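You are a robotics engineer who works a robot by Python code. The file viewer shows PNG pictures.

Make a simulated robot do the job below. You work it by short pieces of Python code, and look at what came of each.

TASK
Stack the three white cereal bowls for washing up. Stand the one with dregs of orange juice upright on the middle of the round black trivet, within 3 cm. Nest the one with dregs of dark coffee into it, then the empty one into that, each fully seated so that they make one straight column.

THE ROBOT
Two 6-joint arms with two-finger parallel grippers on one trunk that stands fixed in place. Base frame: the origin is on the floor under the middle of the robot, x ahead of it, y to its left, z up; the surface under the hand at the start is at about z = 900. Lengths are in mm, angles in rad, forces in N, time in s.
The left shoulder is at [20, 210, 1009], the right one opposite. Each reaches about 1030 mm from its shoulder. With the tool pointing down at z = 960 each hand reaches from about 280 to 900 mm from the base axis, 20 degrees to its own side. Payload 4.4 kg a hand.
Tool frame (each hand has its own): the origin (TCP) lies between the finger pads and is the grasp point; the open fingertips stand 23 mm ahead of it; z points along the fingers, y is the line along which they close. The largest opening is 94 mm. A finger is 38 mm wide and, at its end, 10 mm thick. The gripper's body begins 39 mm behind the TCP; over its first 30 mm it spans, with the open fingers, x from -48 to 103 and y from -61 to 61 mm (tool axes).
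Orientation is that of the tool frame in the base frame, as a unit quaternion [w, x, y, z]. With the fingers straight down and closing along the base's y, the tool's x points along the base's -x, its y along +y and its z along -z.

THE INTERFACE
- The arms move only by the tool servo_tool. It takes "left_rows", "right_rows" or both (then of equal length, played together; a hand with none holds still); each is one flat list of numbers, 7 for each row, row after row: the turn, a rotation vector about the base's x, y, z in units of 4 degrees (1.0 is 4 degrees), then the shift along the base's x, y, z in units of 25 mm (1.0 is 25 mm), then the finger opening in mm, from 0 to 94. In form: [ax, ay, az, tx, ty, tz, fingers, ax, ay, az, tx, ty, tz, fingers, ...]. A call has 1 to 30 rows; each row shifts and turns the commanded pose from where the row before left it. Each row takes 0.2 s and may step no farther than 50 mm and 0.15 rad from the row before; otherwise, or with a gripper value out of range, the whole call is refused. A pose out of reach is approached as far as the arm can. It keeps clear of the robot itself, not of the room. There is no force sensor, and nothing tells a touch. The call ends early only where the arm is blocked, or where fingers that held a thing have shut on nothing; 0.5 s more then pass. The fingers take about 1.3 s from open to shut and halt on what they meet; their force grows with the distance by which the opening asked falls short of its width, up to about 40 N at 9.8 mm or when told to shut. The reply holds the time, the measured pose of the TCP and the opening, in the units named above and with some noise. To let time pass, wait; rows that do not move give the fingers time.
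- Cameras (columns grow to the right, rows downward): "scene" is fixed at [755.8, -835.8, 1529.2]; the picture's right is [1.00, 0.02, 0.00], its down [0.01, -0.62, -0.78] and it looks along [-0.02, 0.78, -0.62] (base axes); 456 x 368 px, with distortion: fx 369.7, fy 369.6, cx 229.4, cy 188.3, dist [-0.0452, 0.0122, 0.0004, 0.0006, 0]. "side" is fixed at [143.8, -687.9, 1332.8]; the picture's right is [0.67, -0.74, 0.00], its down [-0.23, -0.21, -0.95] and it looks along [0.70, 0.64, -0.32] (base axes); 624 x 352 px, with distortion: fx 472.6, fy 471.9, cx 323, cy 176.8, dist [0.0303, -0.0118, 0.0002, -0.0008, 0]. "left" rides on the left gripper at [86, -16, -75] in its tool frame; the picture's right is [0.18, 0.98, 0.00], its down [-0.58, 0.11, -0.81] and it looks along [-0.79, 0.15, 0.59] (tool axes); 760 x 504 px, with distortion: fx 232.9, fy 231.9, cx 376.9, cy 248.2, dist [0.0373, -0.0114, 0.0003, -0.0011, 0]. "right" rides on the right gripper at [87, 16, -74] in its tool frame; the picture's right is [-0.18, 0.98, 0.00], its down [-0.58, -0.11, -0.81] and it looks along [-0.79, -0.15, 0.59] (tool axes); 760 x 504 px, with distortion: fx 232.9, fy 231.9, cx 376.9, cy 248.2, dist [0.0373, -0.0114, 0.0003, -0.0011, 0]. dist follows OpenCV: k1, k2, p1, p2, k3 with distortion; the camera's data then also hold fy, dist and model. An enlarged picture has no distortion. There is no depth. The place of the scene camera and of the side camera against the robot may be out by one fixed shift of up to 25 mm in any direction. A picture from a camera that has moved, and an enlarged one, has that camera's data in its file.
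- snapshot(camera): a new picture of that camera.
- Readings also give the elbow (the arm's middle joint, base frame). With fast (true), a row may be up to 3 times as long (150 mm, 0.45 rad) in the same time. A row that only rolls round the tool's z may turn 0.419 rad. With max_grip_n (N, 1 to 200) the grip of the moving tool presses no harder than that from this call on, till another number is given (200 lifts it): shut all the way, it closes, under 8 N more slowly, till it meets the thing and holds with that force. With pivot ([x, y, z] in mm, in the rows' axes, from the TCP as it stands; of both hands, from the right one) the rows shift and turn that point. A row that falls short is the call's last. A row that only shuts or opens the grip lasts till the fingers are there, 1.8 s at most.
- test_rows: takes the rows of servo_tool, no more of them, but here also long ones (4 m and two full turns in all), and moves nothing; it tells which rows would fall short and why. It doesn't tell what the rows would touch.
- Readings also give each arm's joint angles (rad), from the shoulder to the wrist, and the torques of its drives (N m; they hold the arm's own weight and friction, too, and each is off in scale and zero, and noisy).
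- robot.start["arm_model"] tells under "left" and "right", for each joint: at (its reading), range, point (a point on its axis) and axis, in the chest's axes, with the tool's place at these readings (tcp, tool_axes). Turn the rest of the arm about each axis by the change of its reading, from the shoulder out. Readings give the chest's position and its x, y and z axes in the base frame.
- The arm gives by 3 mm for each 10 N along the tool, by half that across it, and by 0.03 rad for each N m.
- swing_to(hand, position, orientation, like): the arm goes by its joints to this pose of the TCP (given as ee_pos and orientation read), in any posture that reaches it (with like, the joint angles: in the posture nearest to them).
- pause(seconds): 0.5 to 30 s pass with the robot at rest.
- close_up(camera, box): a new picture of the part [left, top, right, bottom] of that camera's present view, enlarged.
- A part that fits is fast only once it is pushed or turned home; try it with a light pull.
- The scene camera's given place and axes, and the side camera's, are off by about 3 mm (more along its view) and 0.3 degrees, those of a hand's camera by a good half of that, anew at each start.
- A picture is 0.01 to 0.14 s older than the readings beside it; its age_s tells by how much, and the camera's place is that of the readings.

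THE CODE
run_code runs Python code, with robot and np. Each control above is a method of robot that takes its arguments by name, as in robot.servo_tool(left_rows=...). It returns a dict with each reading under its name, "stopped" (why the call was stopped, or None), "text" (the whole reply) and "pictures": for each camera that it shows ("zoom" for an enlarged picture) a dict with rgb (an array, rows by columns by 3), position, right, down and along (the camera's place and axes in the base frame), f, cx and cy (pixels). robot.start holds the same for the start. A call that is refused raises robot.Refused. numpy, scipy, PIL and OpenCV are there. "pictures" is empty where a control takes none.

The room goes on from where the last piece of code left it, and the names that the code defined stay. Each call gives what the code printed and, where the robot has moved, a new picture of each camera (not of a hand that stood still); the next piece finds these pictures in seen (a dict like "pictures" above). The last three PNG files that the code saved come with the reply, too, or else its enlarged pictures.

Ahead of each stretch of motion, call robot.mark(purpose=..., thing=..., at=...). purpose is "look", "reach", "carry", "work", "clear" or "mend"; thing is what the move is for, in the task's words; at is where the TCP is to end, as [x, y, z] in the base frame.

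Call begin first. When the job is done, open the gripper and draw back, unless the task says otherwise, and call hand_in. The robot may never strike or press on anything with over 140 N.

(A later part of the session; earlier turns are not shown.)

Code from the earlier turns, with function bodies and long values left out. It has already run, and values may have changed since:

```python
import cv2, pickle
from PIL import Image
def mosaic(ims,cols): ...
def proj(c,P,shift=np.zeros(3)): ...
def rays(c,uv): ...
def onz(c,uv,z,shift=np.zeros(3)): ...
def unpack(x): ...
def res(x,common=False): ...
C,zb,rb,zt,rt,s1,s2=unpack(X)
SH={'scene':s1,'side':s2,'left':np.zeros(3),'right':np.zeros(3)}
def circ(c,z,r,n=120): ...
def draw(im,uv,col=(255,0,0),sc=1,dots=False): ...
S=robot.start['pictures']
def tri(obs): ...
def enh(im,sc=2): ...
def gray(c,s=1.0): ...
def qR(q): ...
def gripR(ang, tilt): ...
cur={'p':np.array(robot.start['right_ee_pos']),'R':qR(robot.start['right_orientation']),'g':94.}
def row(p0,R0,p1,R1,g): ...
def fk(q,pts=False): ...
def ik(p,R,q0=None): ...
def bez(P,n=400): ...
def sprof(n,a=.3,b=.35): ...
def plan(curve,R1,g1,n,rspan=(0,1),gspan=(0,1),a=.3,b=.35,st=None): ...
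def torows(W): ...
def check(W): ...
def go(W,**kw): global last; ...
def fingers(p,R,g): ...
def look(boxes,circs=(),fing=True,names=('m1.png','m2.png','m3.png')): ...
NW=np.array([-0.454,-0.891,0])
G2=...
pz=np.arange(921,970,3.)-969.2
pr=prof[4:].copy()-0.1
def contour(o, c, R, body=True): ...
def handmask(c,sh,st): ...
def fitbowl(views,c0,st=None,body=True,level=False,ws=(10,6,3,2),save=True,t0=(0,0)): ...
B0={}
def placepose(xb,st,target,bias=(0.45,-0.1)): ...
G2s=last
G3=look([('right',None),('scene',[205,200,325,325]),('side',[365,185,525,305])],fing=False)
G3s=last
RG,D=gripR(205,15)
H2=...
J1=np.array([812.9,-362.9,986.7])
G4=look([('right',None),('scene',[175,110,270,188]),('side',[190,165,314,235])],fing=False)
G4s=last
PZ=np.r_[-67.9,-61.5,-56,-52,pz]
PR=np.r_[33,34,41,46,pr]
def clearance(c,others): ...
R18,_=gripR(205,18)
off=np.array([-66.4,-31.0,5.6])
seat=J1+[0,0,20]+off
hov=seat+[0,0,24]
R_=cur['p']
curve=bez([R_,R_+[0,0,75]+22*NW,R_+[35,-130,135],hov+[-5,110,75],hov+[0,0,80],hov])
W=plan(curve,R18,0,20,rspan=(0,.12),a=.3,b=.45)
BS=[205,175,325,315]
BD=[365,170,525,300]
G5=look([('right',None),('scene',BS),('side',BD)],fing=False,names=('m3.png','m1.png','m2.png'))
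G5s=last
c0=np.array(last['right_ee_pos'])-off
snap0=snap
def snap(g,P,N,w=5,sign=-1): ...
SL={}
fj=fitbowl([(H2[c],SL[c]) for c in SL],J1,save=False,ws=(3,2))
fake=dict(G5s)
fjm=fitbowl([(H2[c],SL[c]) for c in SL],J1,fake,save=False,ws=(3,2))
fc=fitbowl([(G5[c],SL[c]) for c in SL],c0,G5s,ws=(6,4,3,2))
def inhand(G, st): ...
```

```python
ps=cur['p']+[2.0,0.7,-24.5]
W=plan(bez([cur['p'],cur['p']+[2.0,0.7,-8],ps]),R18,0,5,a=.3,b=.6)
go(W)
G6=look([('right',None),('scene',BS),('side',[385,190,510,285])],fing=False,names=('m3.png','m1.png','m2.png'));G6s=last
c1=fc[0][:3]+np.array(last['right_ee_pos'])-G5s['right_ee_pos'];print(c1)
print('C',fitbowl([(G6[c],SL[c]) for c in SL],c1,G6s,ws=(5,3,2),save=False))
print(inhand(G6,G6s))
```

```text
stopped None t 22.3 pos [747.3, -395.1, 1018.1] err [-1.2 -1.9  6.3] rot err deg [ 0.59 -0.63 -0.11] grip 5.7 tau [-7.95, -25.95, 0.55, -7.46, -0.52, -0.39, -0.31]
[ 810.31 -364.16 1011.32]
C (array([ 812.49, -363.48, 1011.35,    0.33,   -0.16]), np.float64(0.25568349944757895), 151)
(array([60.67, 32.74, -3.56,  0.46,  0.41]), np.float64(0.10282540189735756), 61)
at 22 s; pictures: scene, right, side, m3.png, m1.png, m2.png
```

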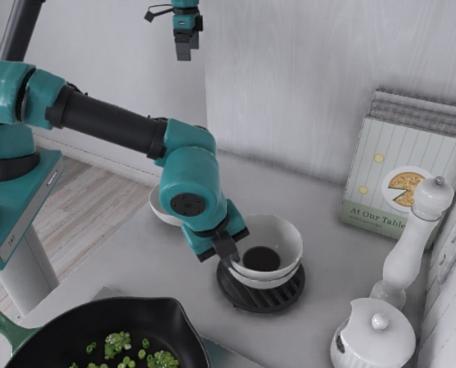

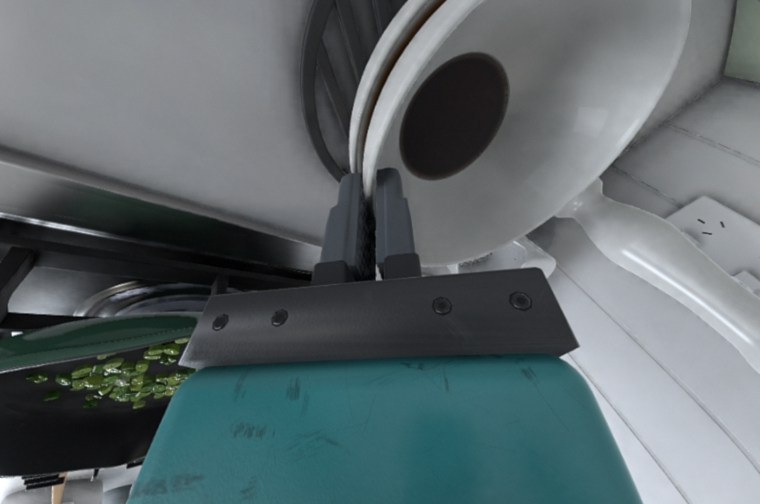

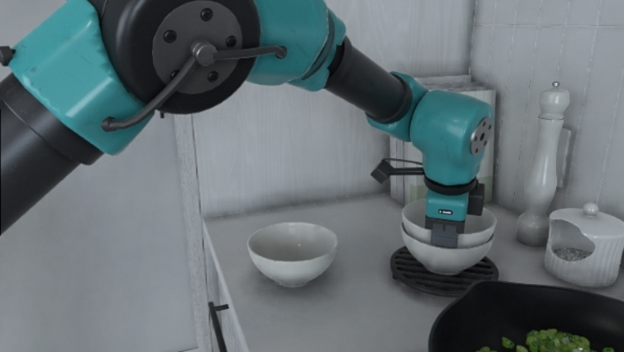

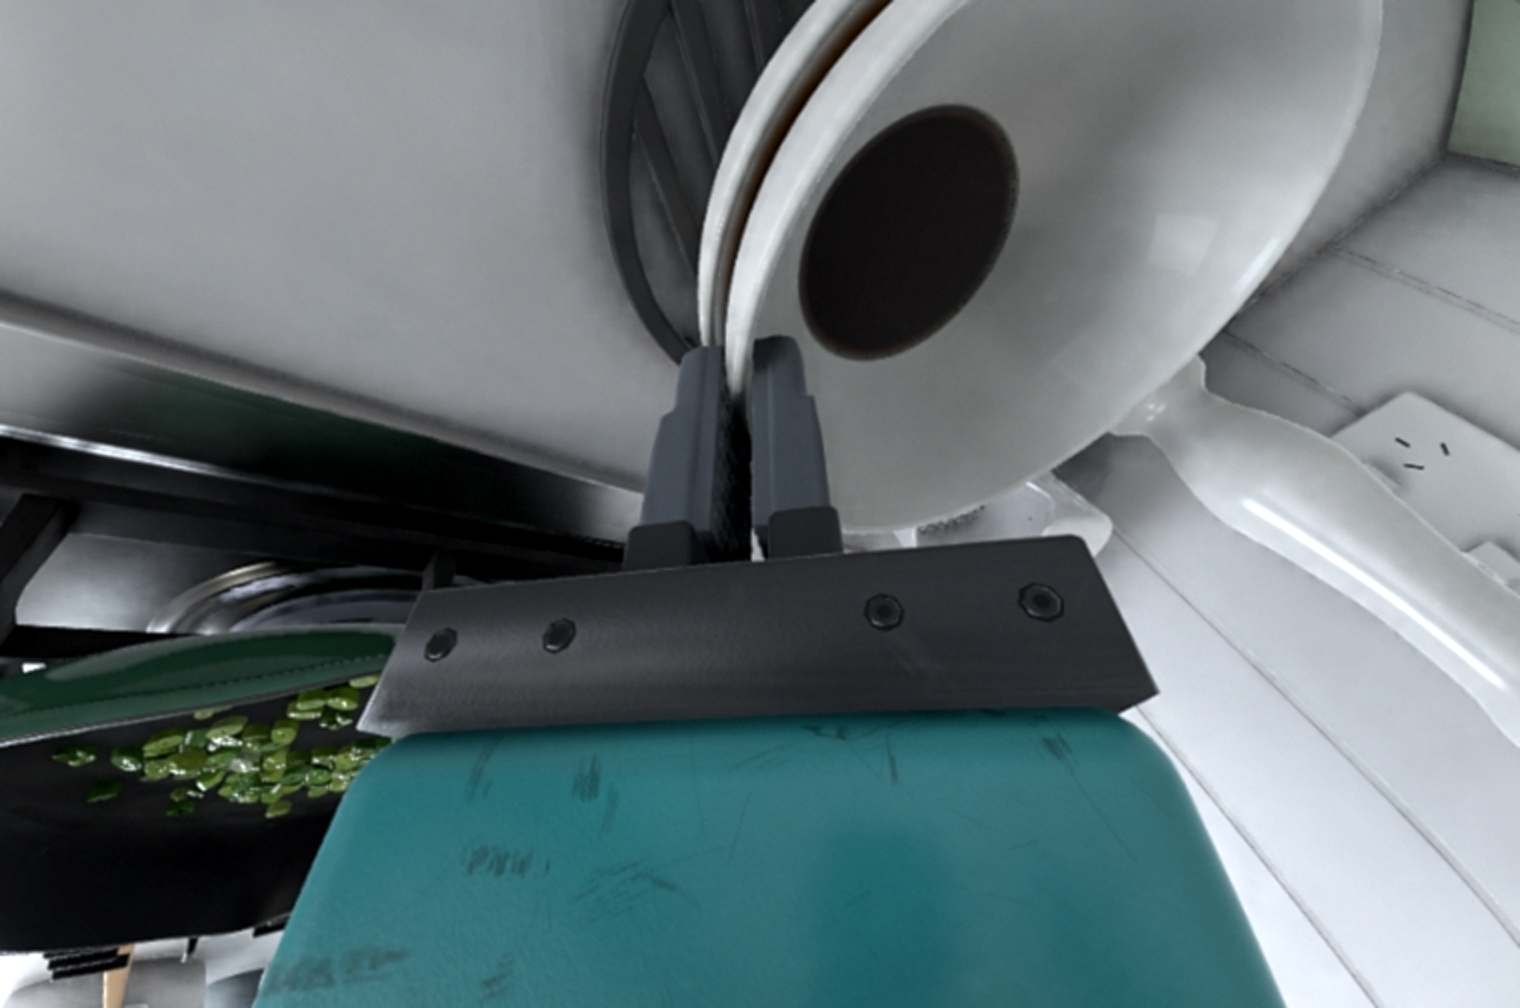

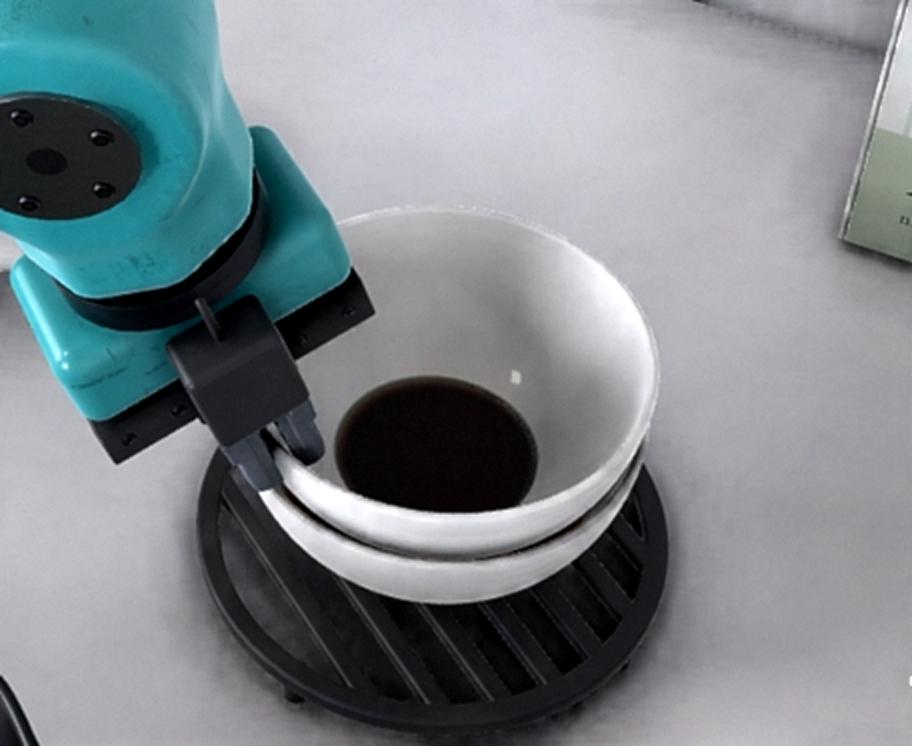

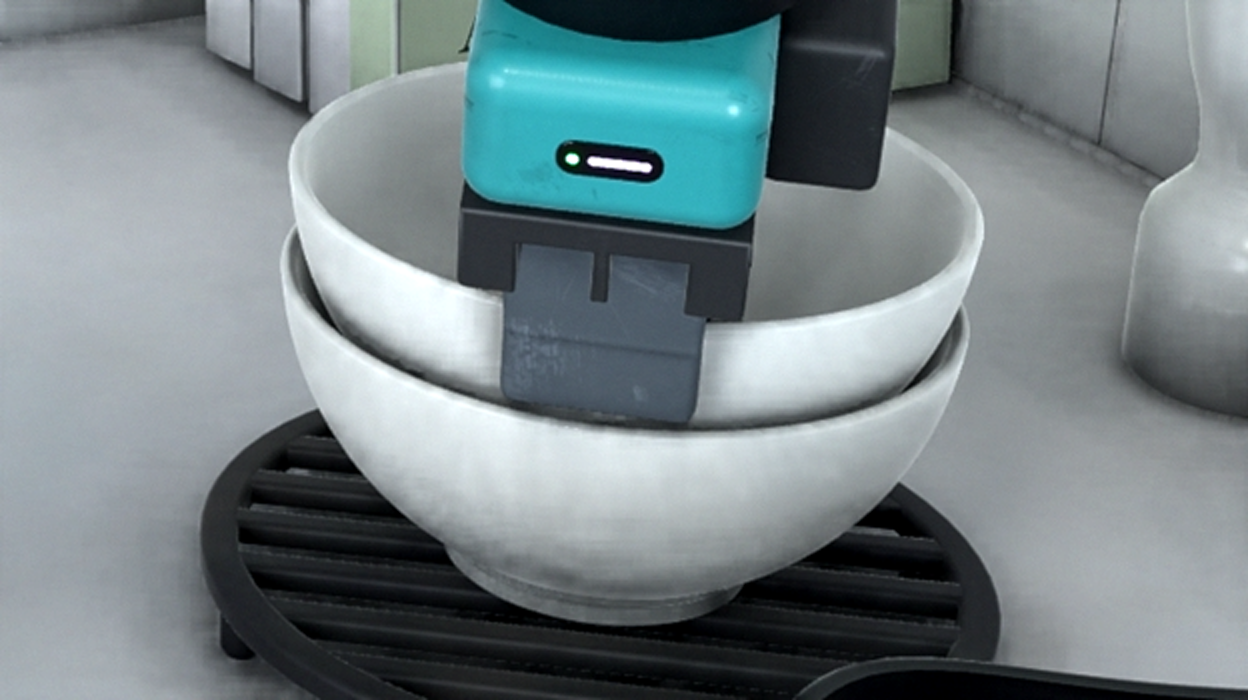

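```python
def wrench(a,b):
    q=np.array(b['right_joint angles']);idx=[0,1,3,4,5,6];p,R=fk(q);J=[]
    for i in idx:
        q2=q.copy();q2[i]+=1e-5;p2,R2=fk(q2);J.append(np.r_[(p2-p)/1e-2,(R2*R.inv()).as_rotvec()/1e-5])
    dt=(np.array(b['right_joint torques'])-a['right_joint torques'])[idx]
    w=-np.linalg.solve(np.array(J),dt);B=np.array([-D,np.cross([0,0,1],-D),[0,0,1]])
    return B@w[:3],B@w[3:]
print(wrench(G5s,G6s))
d=np.abs(G6['scene']['rgb'].astype(int)-G5['scene']['rgb'].astype(int)).sum(2)
Image.fromarray(cv2.resize(np.clip(d*2,0,255).astype(np.uint8),None,fx=2,fy=2)).save('m1.png')
c=robot.close_up(camera='scene',box=[205,235,281,297])['pictures']['zoom'];Image.fromarray(enh(c['rgb'])).save('m2.png')
c=robot.close_up(camera='side',box=[396,212,500,270])['pictures']['zoom'];Image.fromarray(enh(c['rgb'])).save('m3.png')
```

```text
(array([ 2.88, -1.91, 10.65]), array([ 0.13,  0.51, -0.22]))
at 22 s; pictures: m1.png, m2.png, m3.png
```

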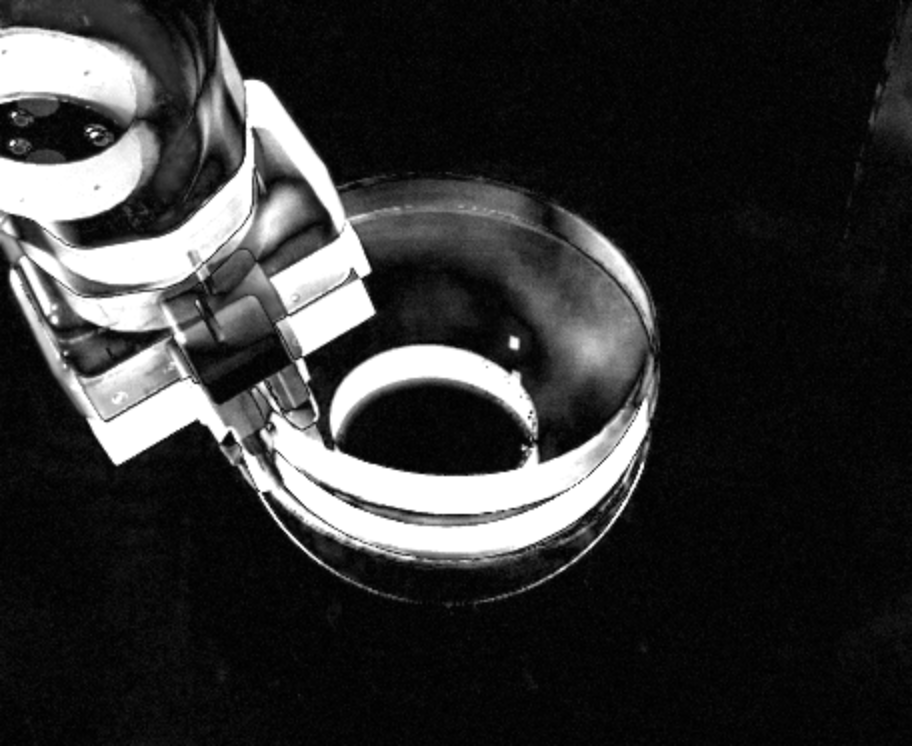

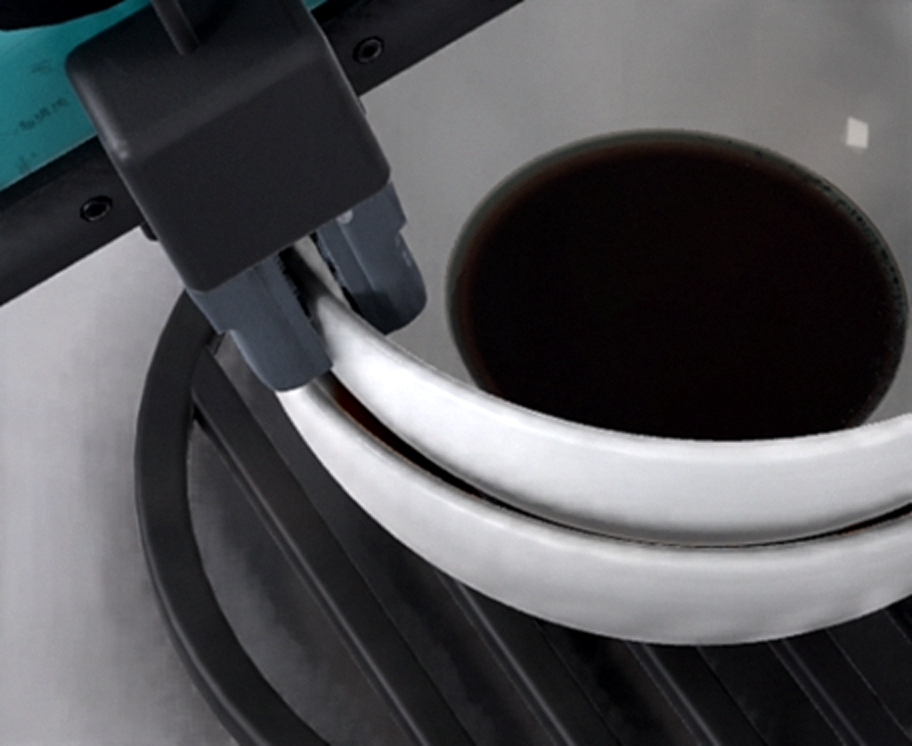

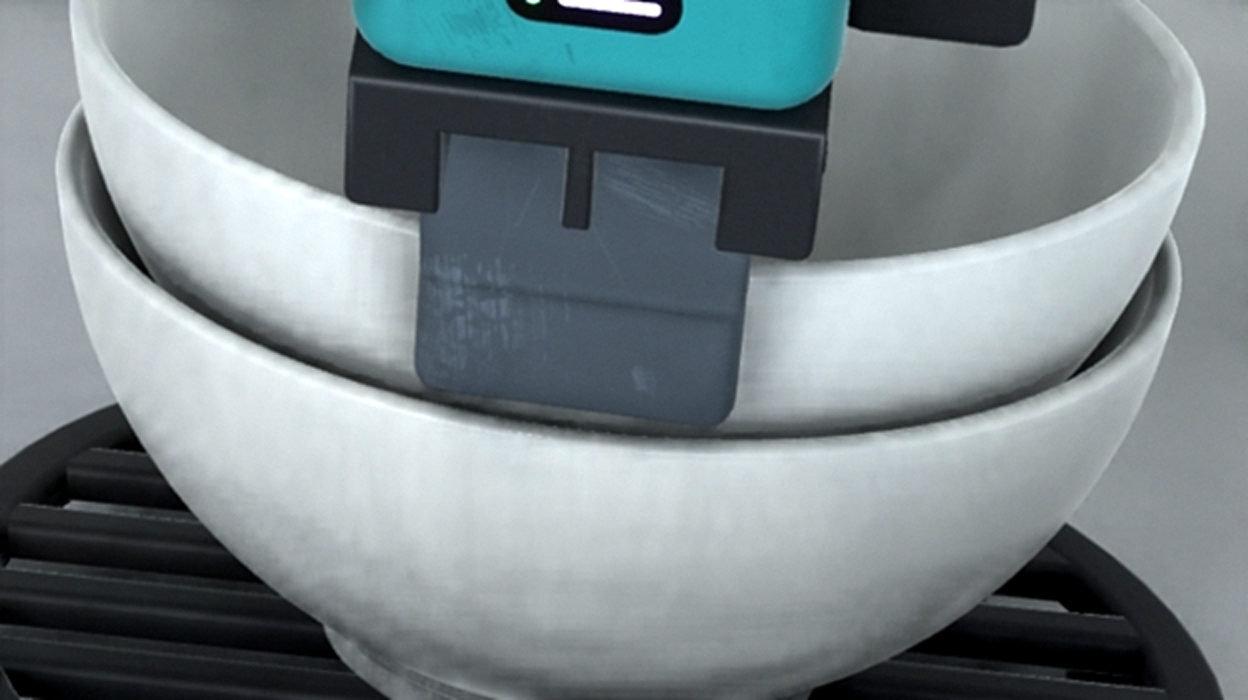

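```python
pd=cur['p']+[-0.5,-0.8,4.6]
Rr=cur['R'];TZr=Rr.as_matrix()[:,2]
RG,D=gripR(205,15.5);TZ=RG.as_matrix()[:,2]
ge=np.r_[634.0,-180.0,974.3]+72.8*D
pree=ge-42*TZ
up=pd-34*TZr
robot.mark(purpose='clear',thing='bowl with dregs of dark coffee',at=[float(v) for v in up])
W=[(pd,Rr,0.),(pd,Rr,32.),(pd-7*TZr,Rr,32.),(pd-20*TZr,Rr,32.),(up,Rr,32.)]
go(W)
if last['stopped'] is None and last['right_grip_width']>28:
    robot.mark(purpose='reach',thing='empty bowl',at=[float(v) for v in ge])
    W=plan(bez([cur['p'],cur['p']-22*TZr+[-30,20,0],pree-55*TZ+[20,-20,0],pree]),RG,32,10,a=.25,b=.4)
    if check(W): go(W)
H3=look([('right',None),('scene',[205,190,325,320]),('side',[375,185,520,295])],[circ(C['empty'],970,75,90)]);H3s=last
print(fitbowl([(H3['right'],0*s1)],np.r_[C['empty'],969.2],last,save=False,ws=(4,3,2),level=True))
print(fitbowl([(H3[c],SL[c]) for c in SL],J1+[0,0,24],save=False,ws=(6,4,3,2)))
```

```text
stopped None t 24.1 pos [738.8, -398.7, 1050.4] err [ 0.32 -0.26  1.66] rot err deg [ 0.01 -0.24 -0.21] grip 31.8 tau [-9.53, -29.84, 0.11, -10.51, -0.91, -0.31, -0.02]
rows 10 max step 35.6444670497806 max turn 0.005712550510378907
every row is in reach
stopped None t 26.6 pos [560.2, -215.4, 1014.7] err [ 2.35  0.11 -0.07] rot err deg [ 0.16 -0.45 -0.01] grip 31.8 tau [-7.22, -18.51, 1.47, -8.59, -0.74, -0.51, -0.09]
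(array([ 635.56, -178.15,  969.76,    0.  ,    0.  ]), np.float64(0.28701625057918695), 76)
(array([ 813.29, -363.43, 1011.24,    0.22,   -0.01]), np.float64(0.16506910933750082), 277)
at 27 s; pictures: scene, right, side, m1.png, m2.png, m3.png
```

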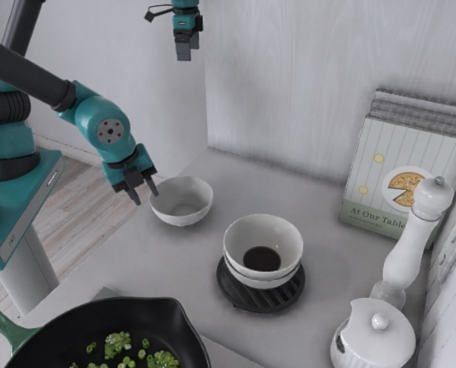

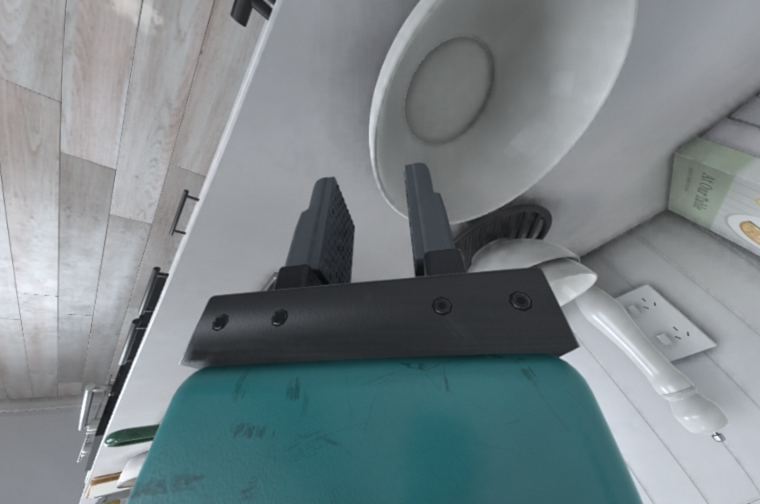

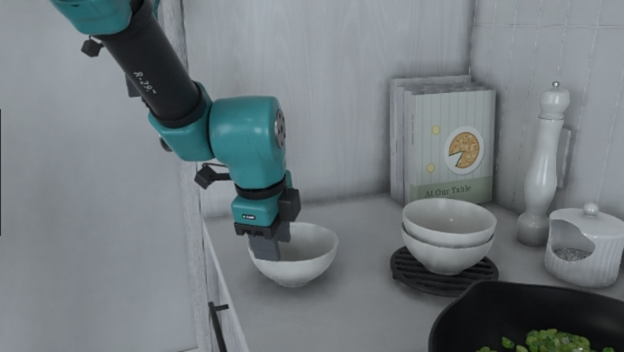

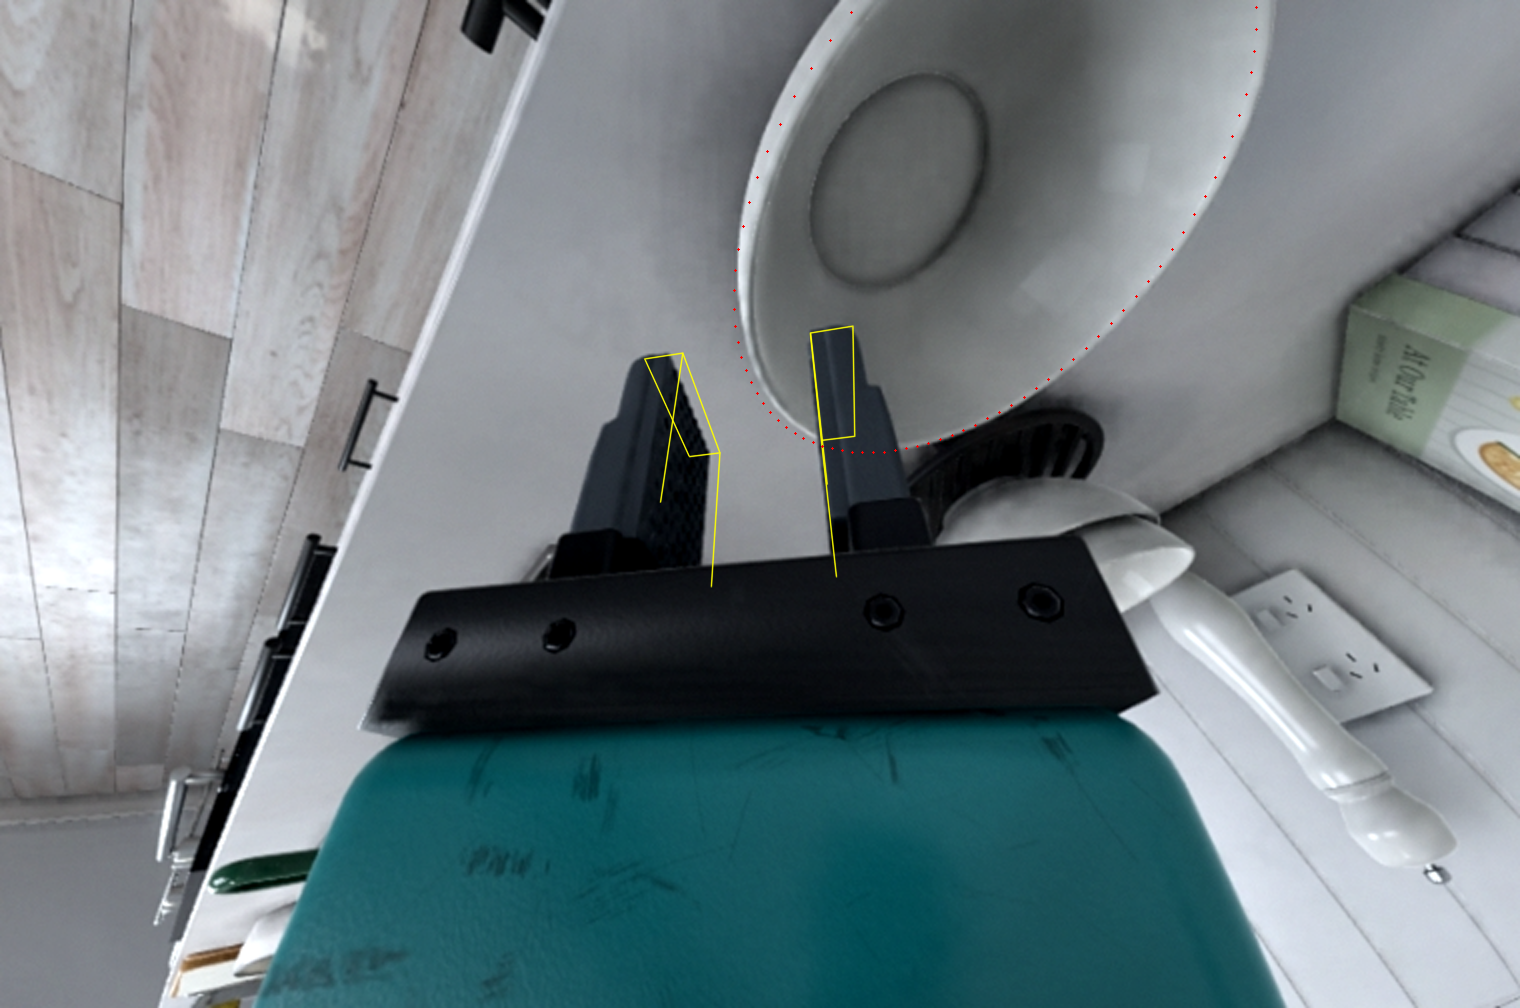

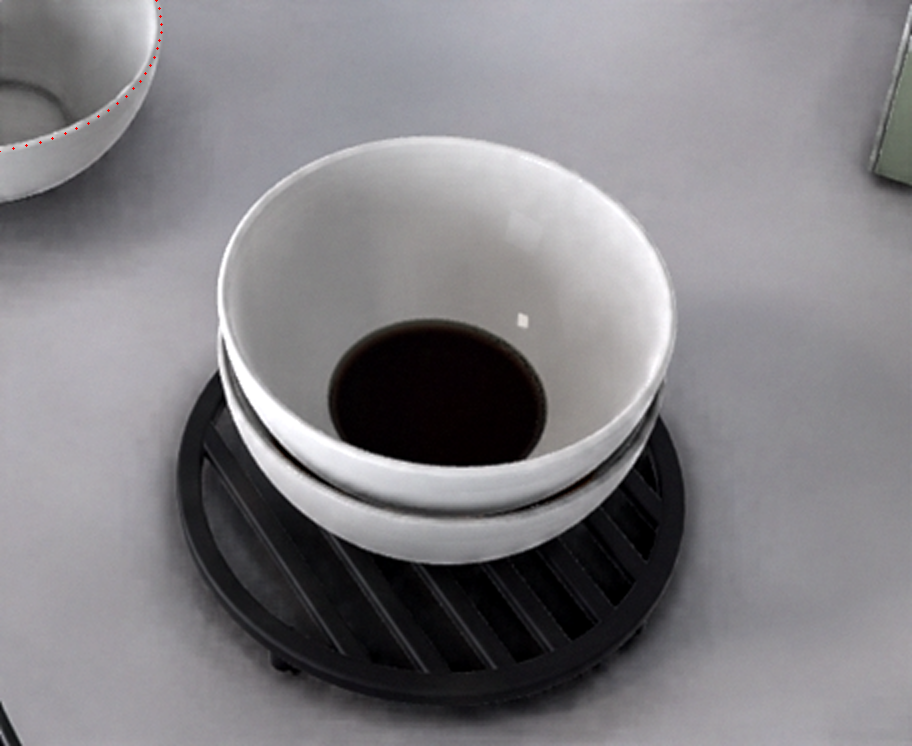

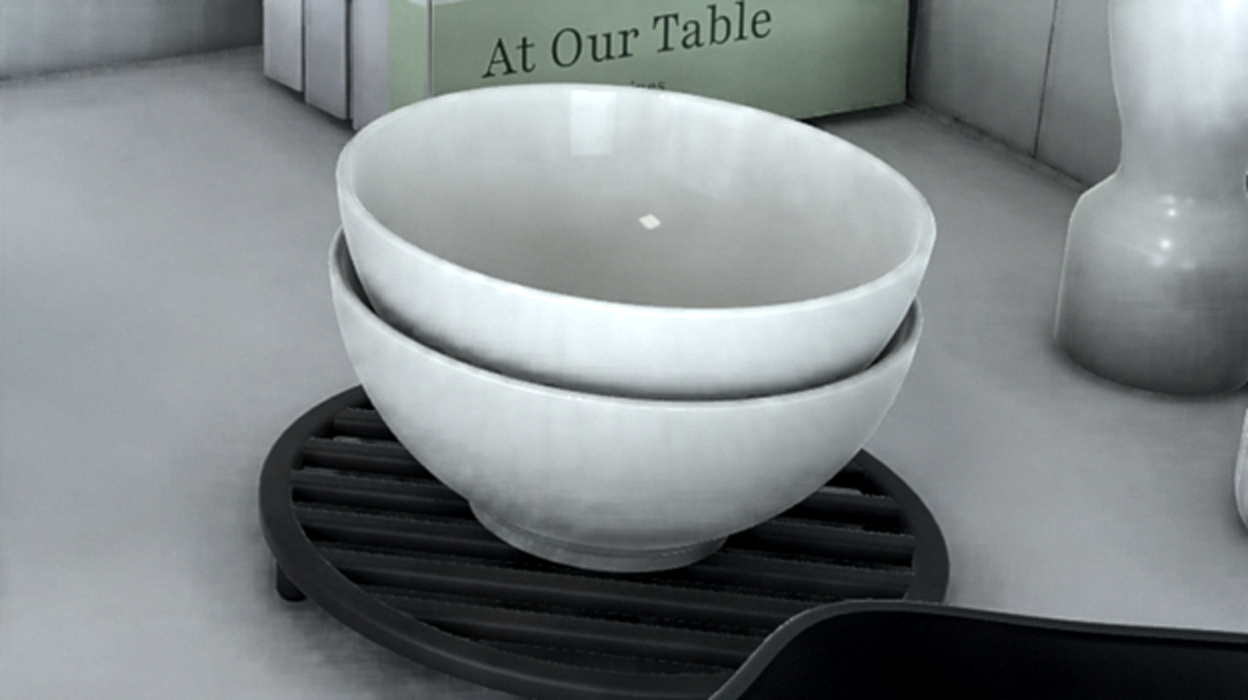

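```python
C2=np.array([813.29,-363.43,1011.24])
ge=np.r_[634.6,-179.6,974.3]+72.8*D
W=plan(bez([cur['p'],ge]),RG,24,5,gspan=(.3,1))
W.append((ge,RG,0.))
go(W)
G7=look([('right',None),('scene',[120,150,225,236]),('side',[215,205,365,292])],fing=False);G7s=last
print(fitbowl([(G7['scene'],s1),(G7['side'],s2)],B0['empty'][0][:3],last,save=False,ws=(6,3,2),t0=(.3,-.2)))
off=np.array([-65.0,-30.6,6.3])
seat=C2+[0,0,24.6]+off;hov=seat+[0,0,20]
R_=cur['p'];u_=(hov-R_)*[1,1,0];u_/=np.linalg.norm(u_)
curve=bez([R_,R_+[0,0,80],R_+40*u_+[0,0,175],hov-75*u_+[0,0,85],hov+[0,0,85],hov])
W=plan(curve,R18,0,18,rspan=(0,.12),a=.3,b=.45)
for p,R,g in W: print(p,clearance(p-off,[C2,J1]))
```

```text
stopped None t 28.7 pos [569.2, -210.6, 976.0] err [ 0.58 -0.23  1.7 ] rot err deg [ 0.44 -0.9  -0.06] grip 5.9 tau [-6.57, -19.51, 0.16, -5.86, -0.54, 0.37, -0.07]
(array([ 632.2 , -179.31,  968.12,   -0.49,    0.24]), np.float64(0.25036408222392637), 139)
[ 568.65 -210.4   978.58] [112.15 107.   239.72]
[ 569.13 -210.89  991.03] [108.8  105.4  239.93]
[ 571.1  -212.9  1010.43] [103.46 103.87 240.84]
[ 576.02 -217.93 1034.51] [ 97.49 101.95 243.08]
[ 585.02 -227.13 1059.89] [ 90.47  98.71 247.19]
[ 598.   -240.4  1082.85] [ 81.92  93.93 253.12]
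[ 614.01 -256.76 1101.56] [ 72.49  88.07 260.43]
[ 632.15 -275.31 1115.76] [ 63.18  78.75 268.72]
[ 651.67 -295.26 1125.59] [ 49.3   69.78 277.64]
[ 671.98 -316.03 1131.17] [ 43.59  68.07 286.92]
[ 692.48 -336.98 1132.3 ] [ 44.61  69.15 296.28]
[ 711.95 -356.88 1128.39] [ 40.7   65.24 305.17]
[ 728.65 -373.96 1118.68] [ 33.01  56.85 312.81]
[ 740.3  -385.86 1103.54] [ 31.44  49.36 318.12]
[ 745.98 -391.67 1086.95] [ 25.88  43.16 320.72]
[ 747.87 -393.61 1073.46] [ 18.32  36.61 321.59]
[ 748.26 -394.   1065.  ] [ 13.51  29.59 321.76]
[ 748.29 -394.03 1062.14] [ 11.78  27.49 321.78]
at 29 s; pictures: scene, right, side, m1.png, m2.png, m3.png
```

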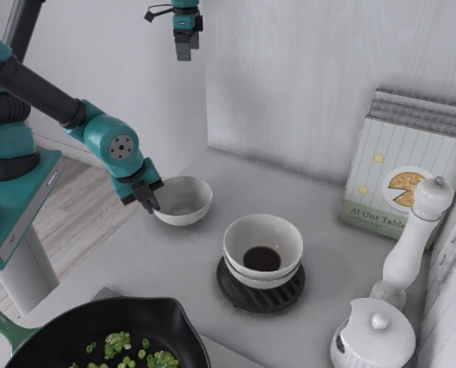

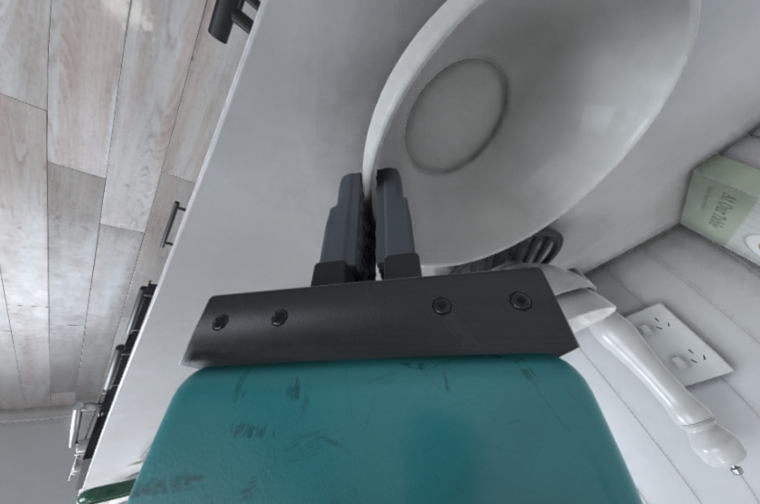

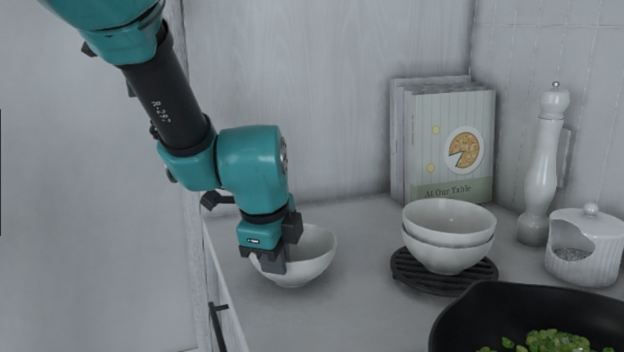

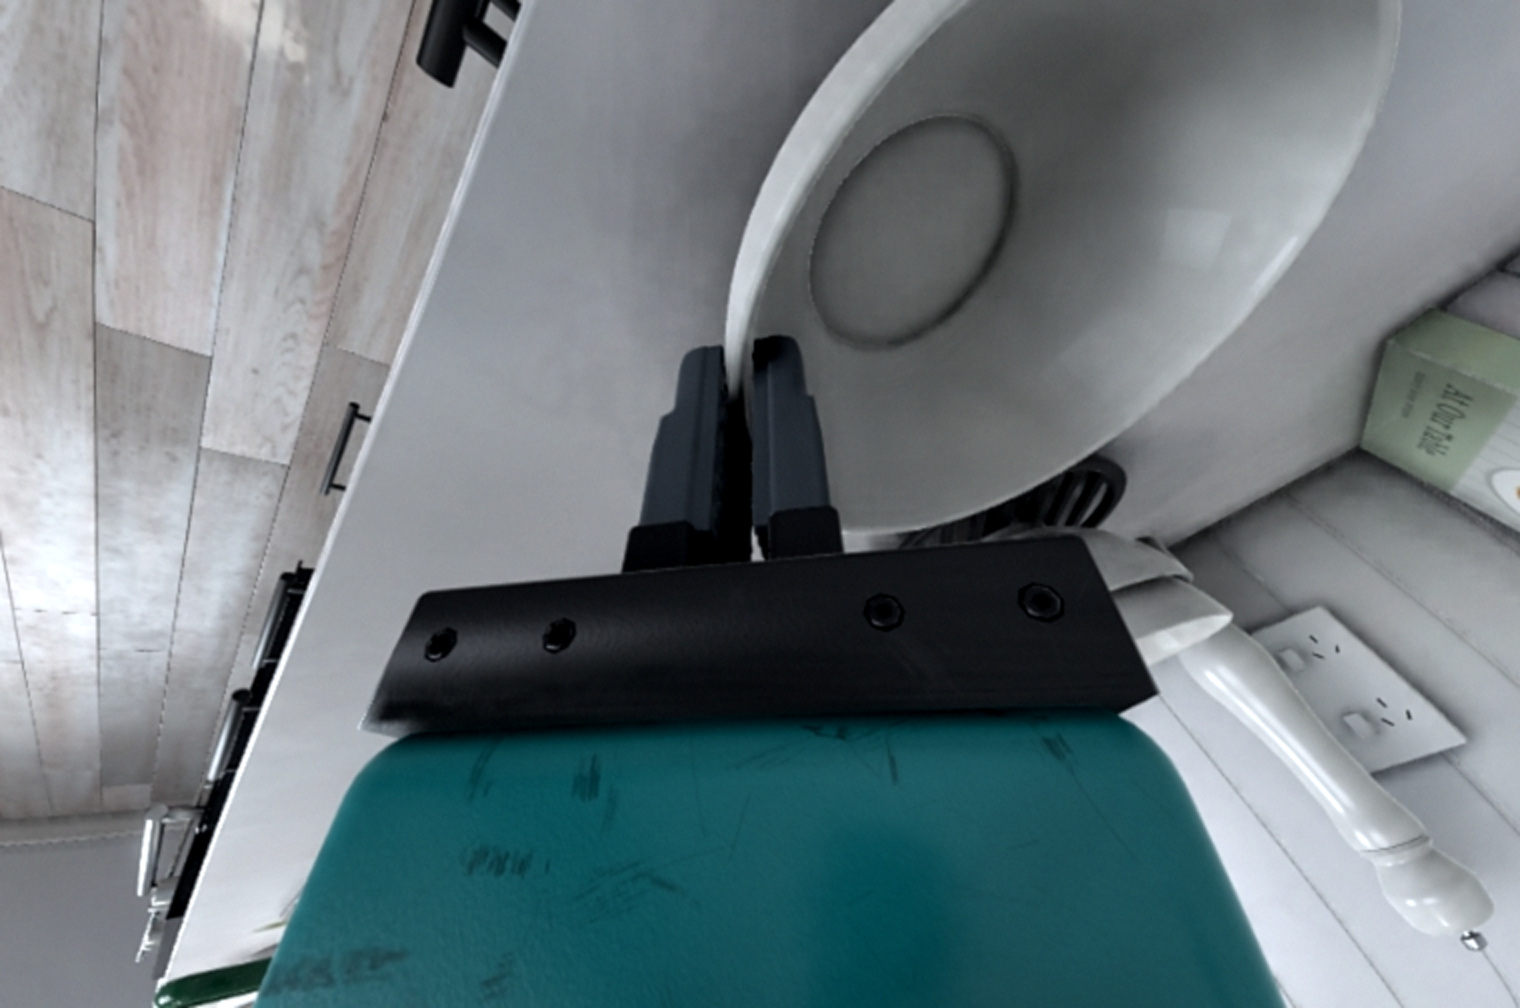

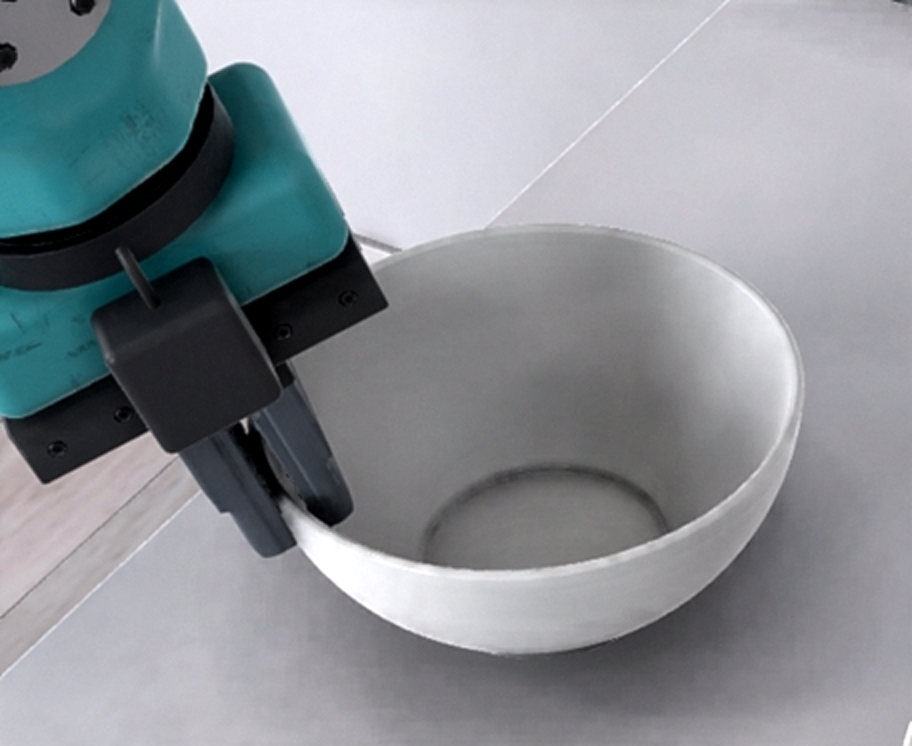

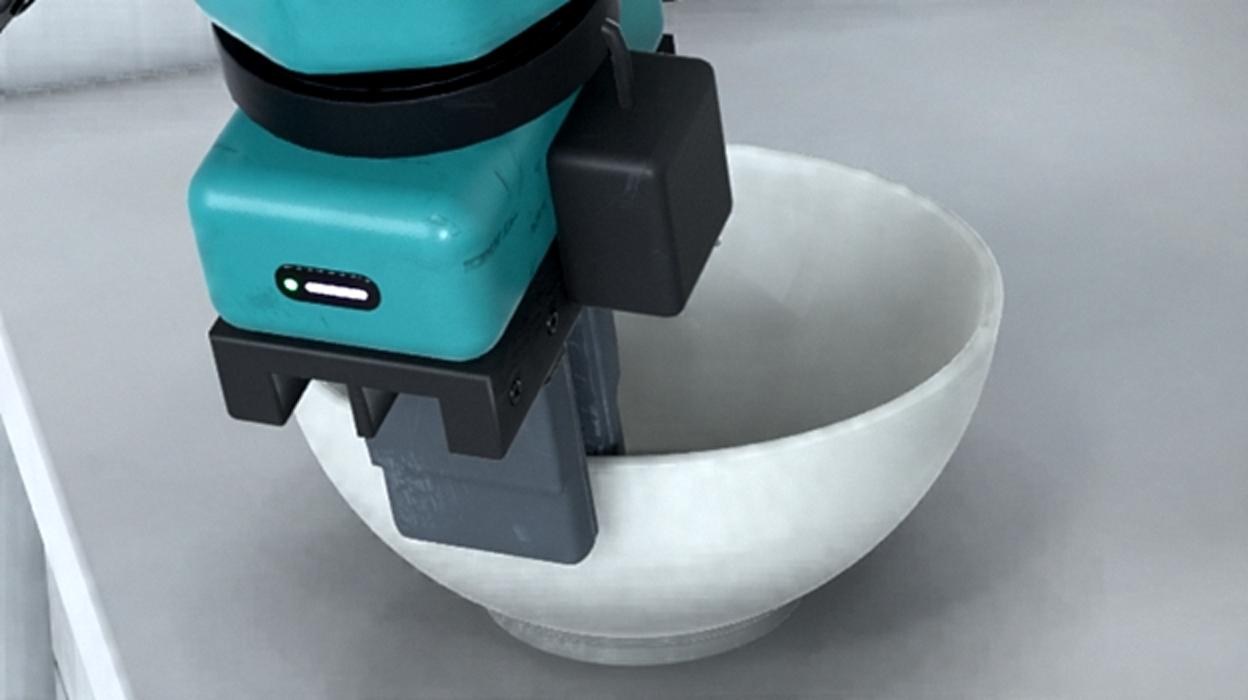

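```python
curve=bez([R_,R_+[0,0,70],R_+45*u_+[0,0,165],hov-75*u_+[0,0,75],hov+[0,0,78],hov])
W=plan(curve,R18,0,17,rspan=(0,.12),a=.3,b=.45)
print([round(clearance(p-off,[C2])[0]) for p,R,g in W])
if check(W):
    robot.mark(purpose='carry',thing='empty bowl',at=[float(v) for v in seat])
    go(W)
G8=look([('right',None),('scene',BS),('side',BD)],fing=False,names=('m3.png','m1.png','m2.png'));G8s=last
c0=np.array(last['right_ee_pos'])-off;print(c0)
fe=fitbowl([(G8[c],SL[c]) for c in SL],c0,G8s,ws=(6,4,3,2));print('E',fe)
print(inhand(G8,G8s))
```

```text
[112, 108, 101, 93, 83, 72, 61, 50, 36, 36, 36, 30, 28, 26, 19, 14, 12]
rows 17 max step 30.1863315772956 max turn 0.02038695953305505
every row is in reach
stopped None t 32.4 pos [748.1, -395.4, 1061.3] err [-0.19 -1.37 -0.84] rot err deg [0.19 0.29 0.02] grip 5.5 tau [-11.67, -32.84, 0.58, -11.39, -1.1, -0.67, -0.13]
[ 813.1 -364.8 1055. ]
E (array([ 812.64, -363.77, 1052.91,   -0.24,    1.16]), np.float64(0.2472562603107925), 146)
(array([61.6 , 34.99, -4.88, -0.62,  0.09]), np.float64(0.07793710154116387), 57)
at 32 s; pictures: scene, right, side, m3.png, m1.png, m2.png
```

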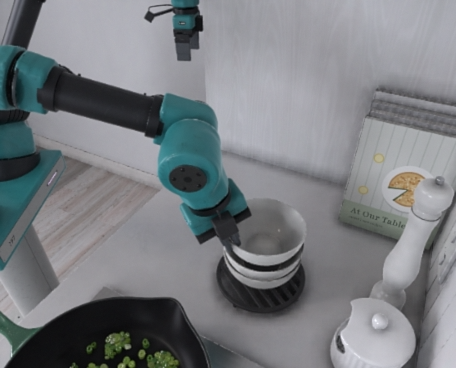

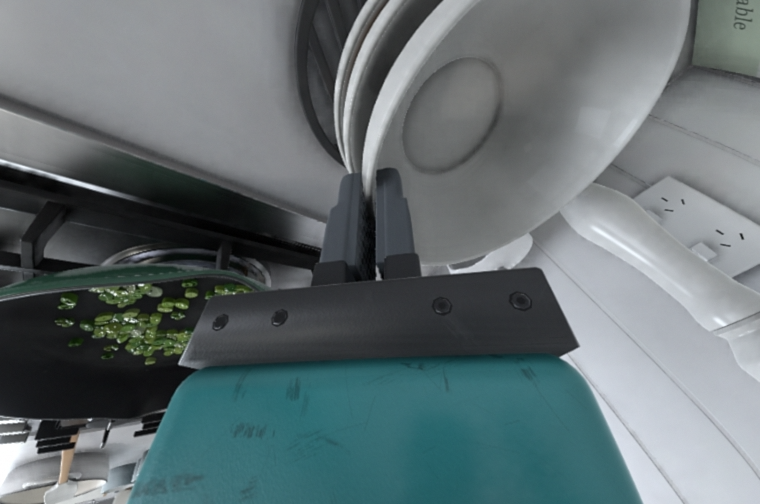

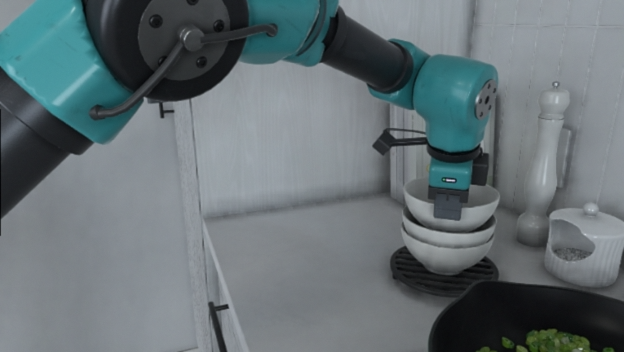

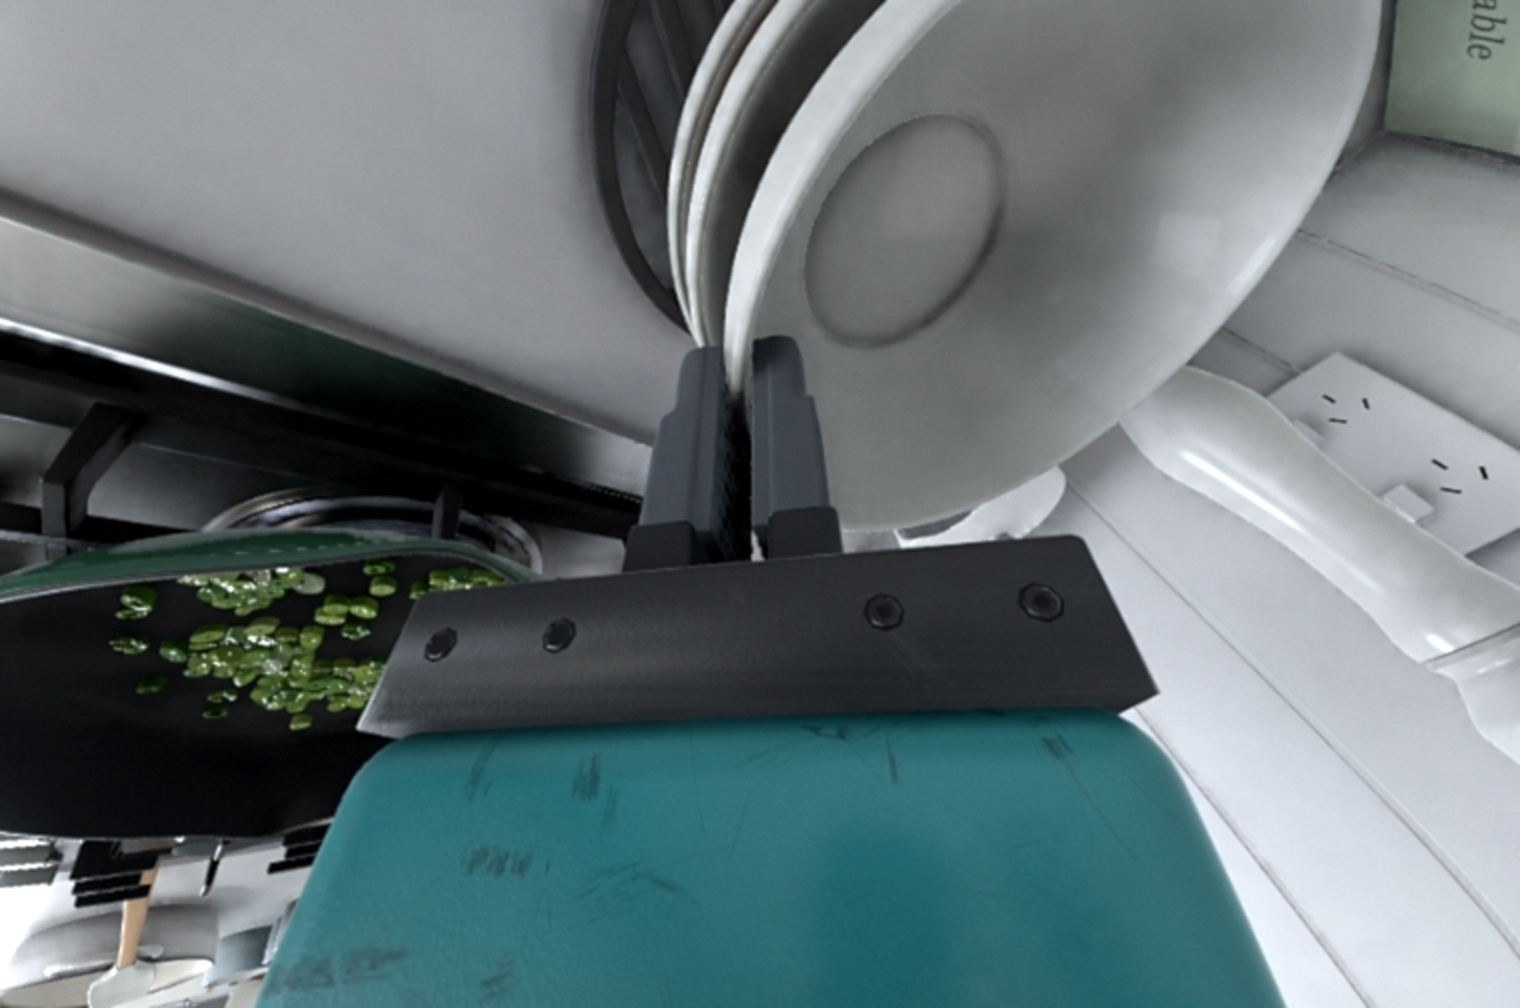

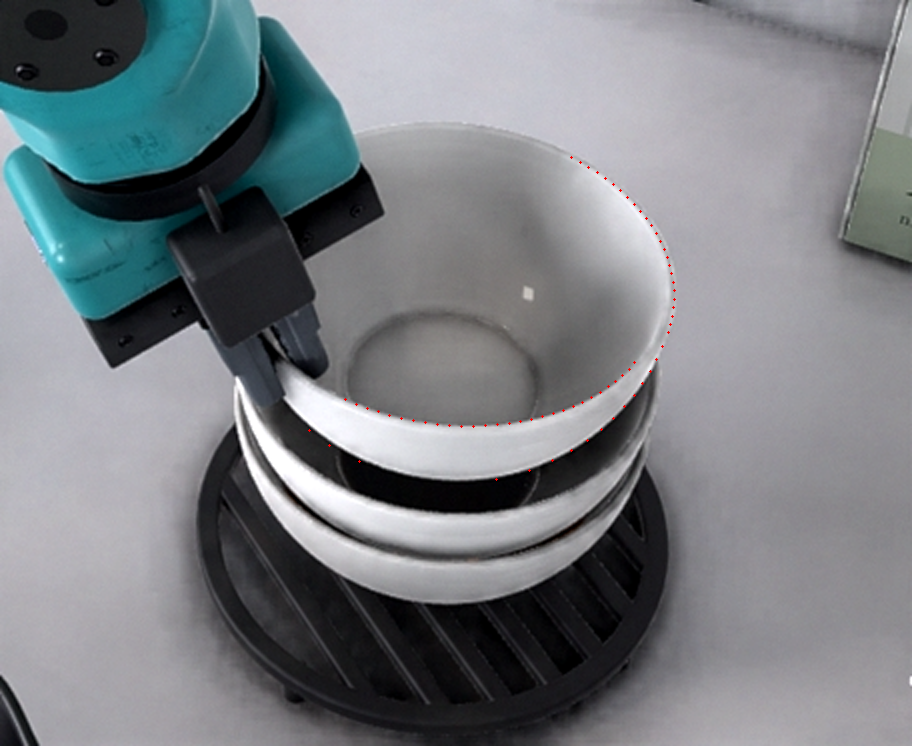

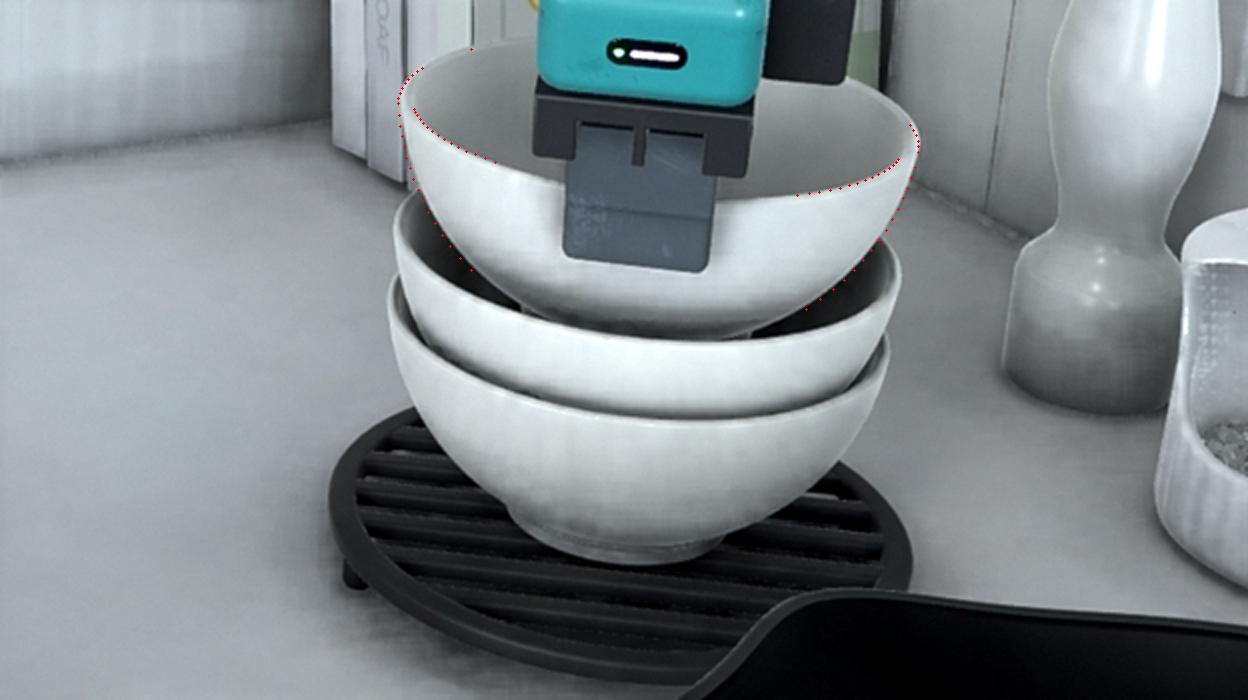

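```python
ps=cur['p']+[0.2,0.0,-20.8]
Rs,_=gripR(205,18.2)
W=plan(bez([cur['p'],ps]),Rs,0,5,a=.3,b=.6)
go(W)
G9=look([('right',None),('scene',BS),('side',BD)],fing=False,names=('m3.png','m1.png','m2.png'));G9s=last
c1=fe[0][:3]+np.array(last['right_ee_pos'])-G8s['right_ee_pos'];print(c1)
print('E',fitbowl([(G9[c],SL[c]) for c in SL],c1,G9s,ws=(5,3,2),save=False))
print(wrench(G8s,G9s))
```

```text
stopped None t 33.6 pos [746.8, -394.5, 1042.7] err [-1.69 -0.47  1.36] rot err deg [ 0.05 -0.29 -0.11] grip 5.5 tau [-10.99, -31.85, 0.63, -10.43, -1.04, -0.8, -0.09]
[ 811.34 -362.87 1034.31]
E (array([ 812.46, -363.33, 1035.31,   -0.08,    0.54]), np.float64(0.2598549025511757), 143)
(array([ 1.94, -1.42,  2.57]), array([0.5 , 0.47, 0.21]))
at 34 s; pictures: scene, right, side, m3.png, m1.png, m2.png
```

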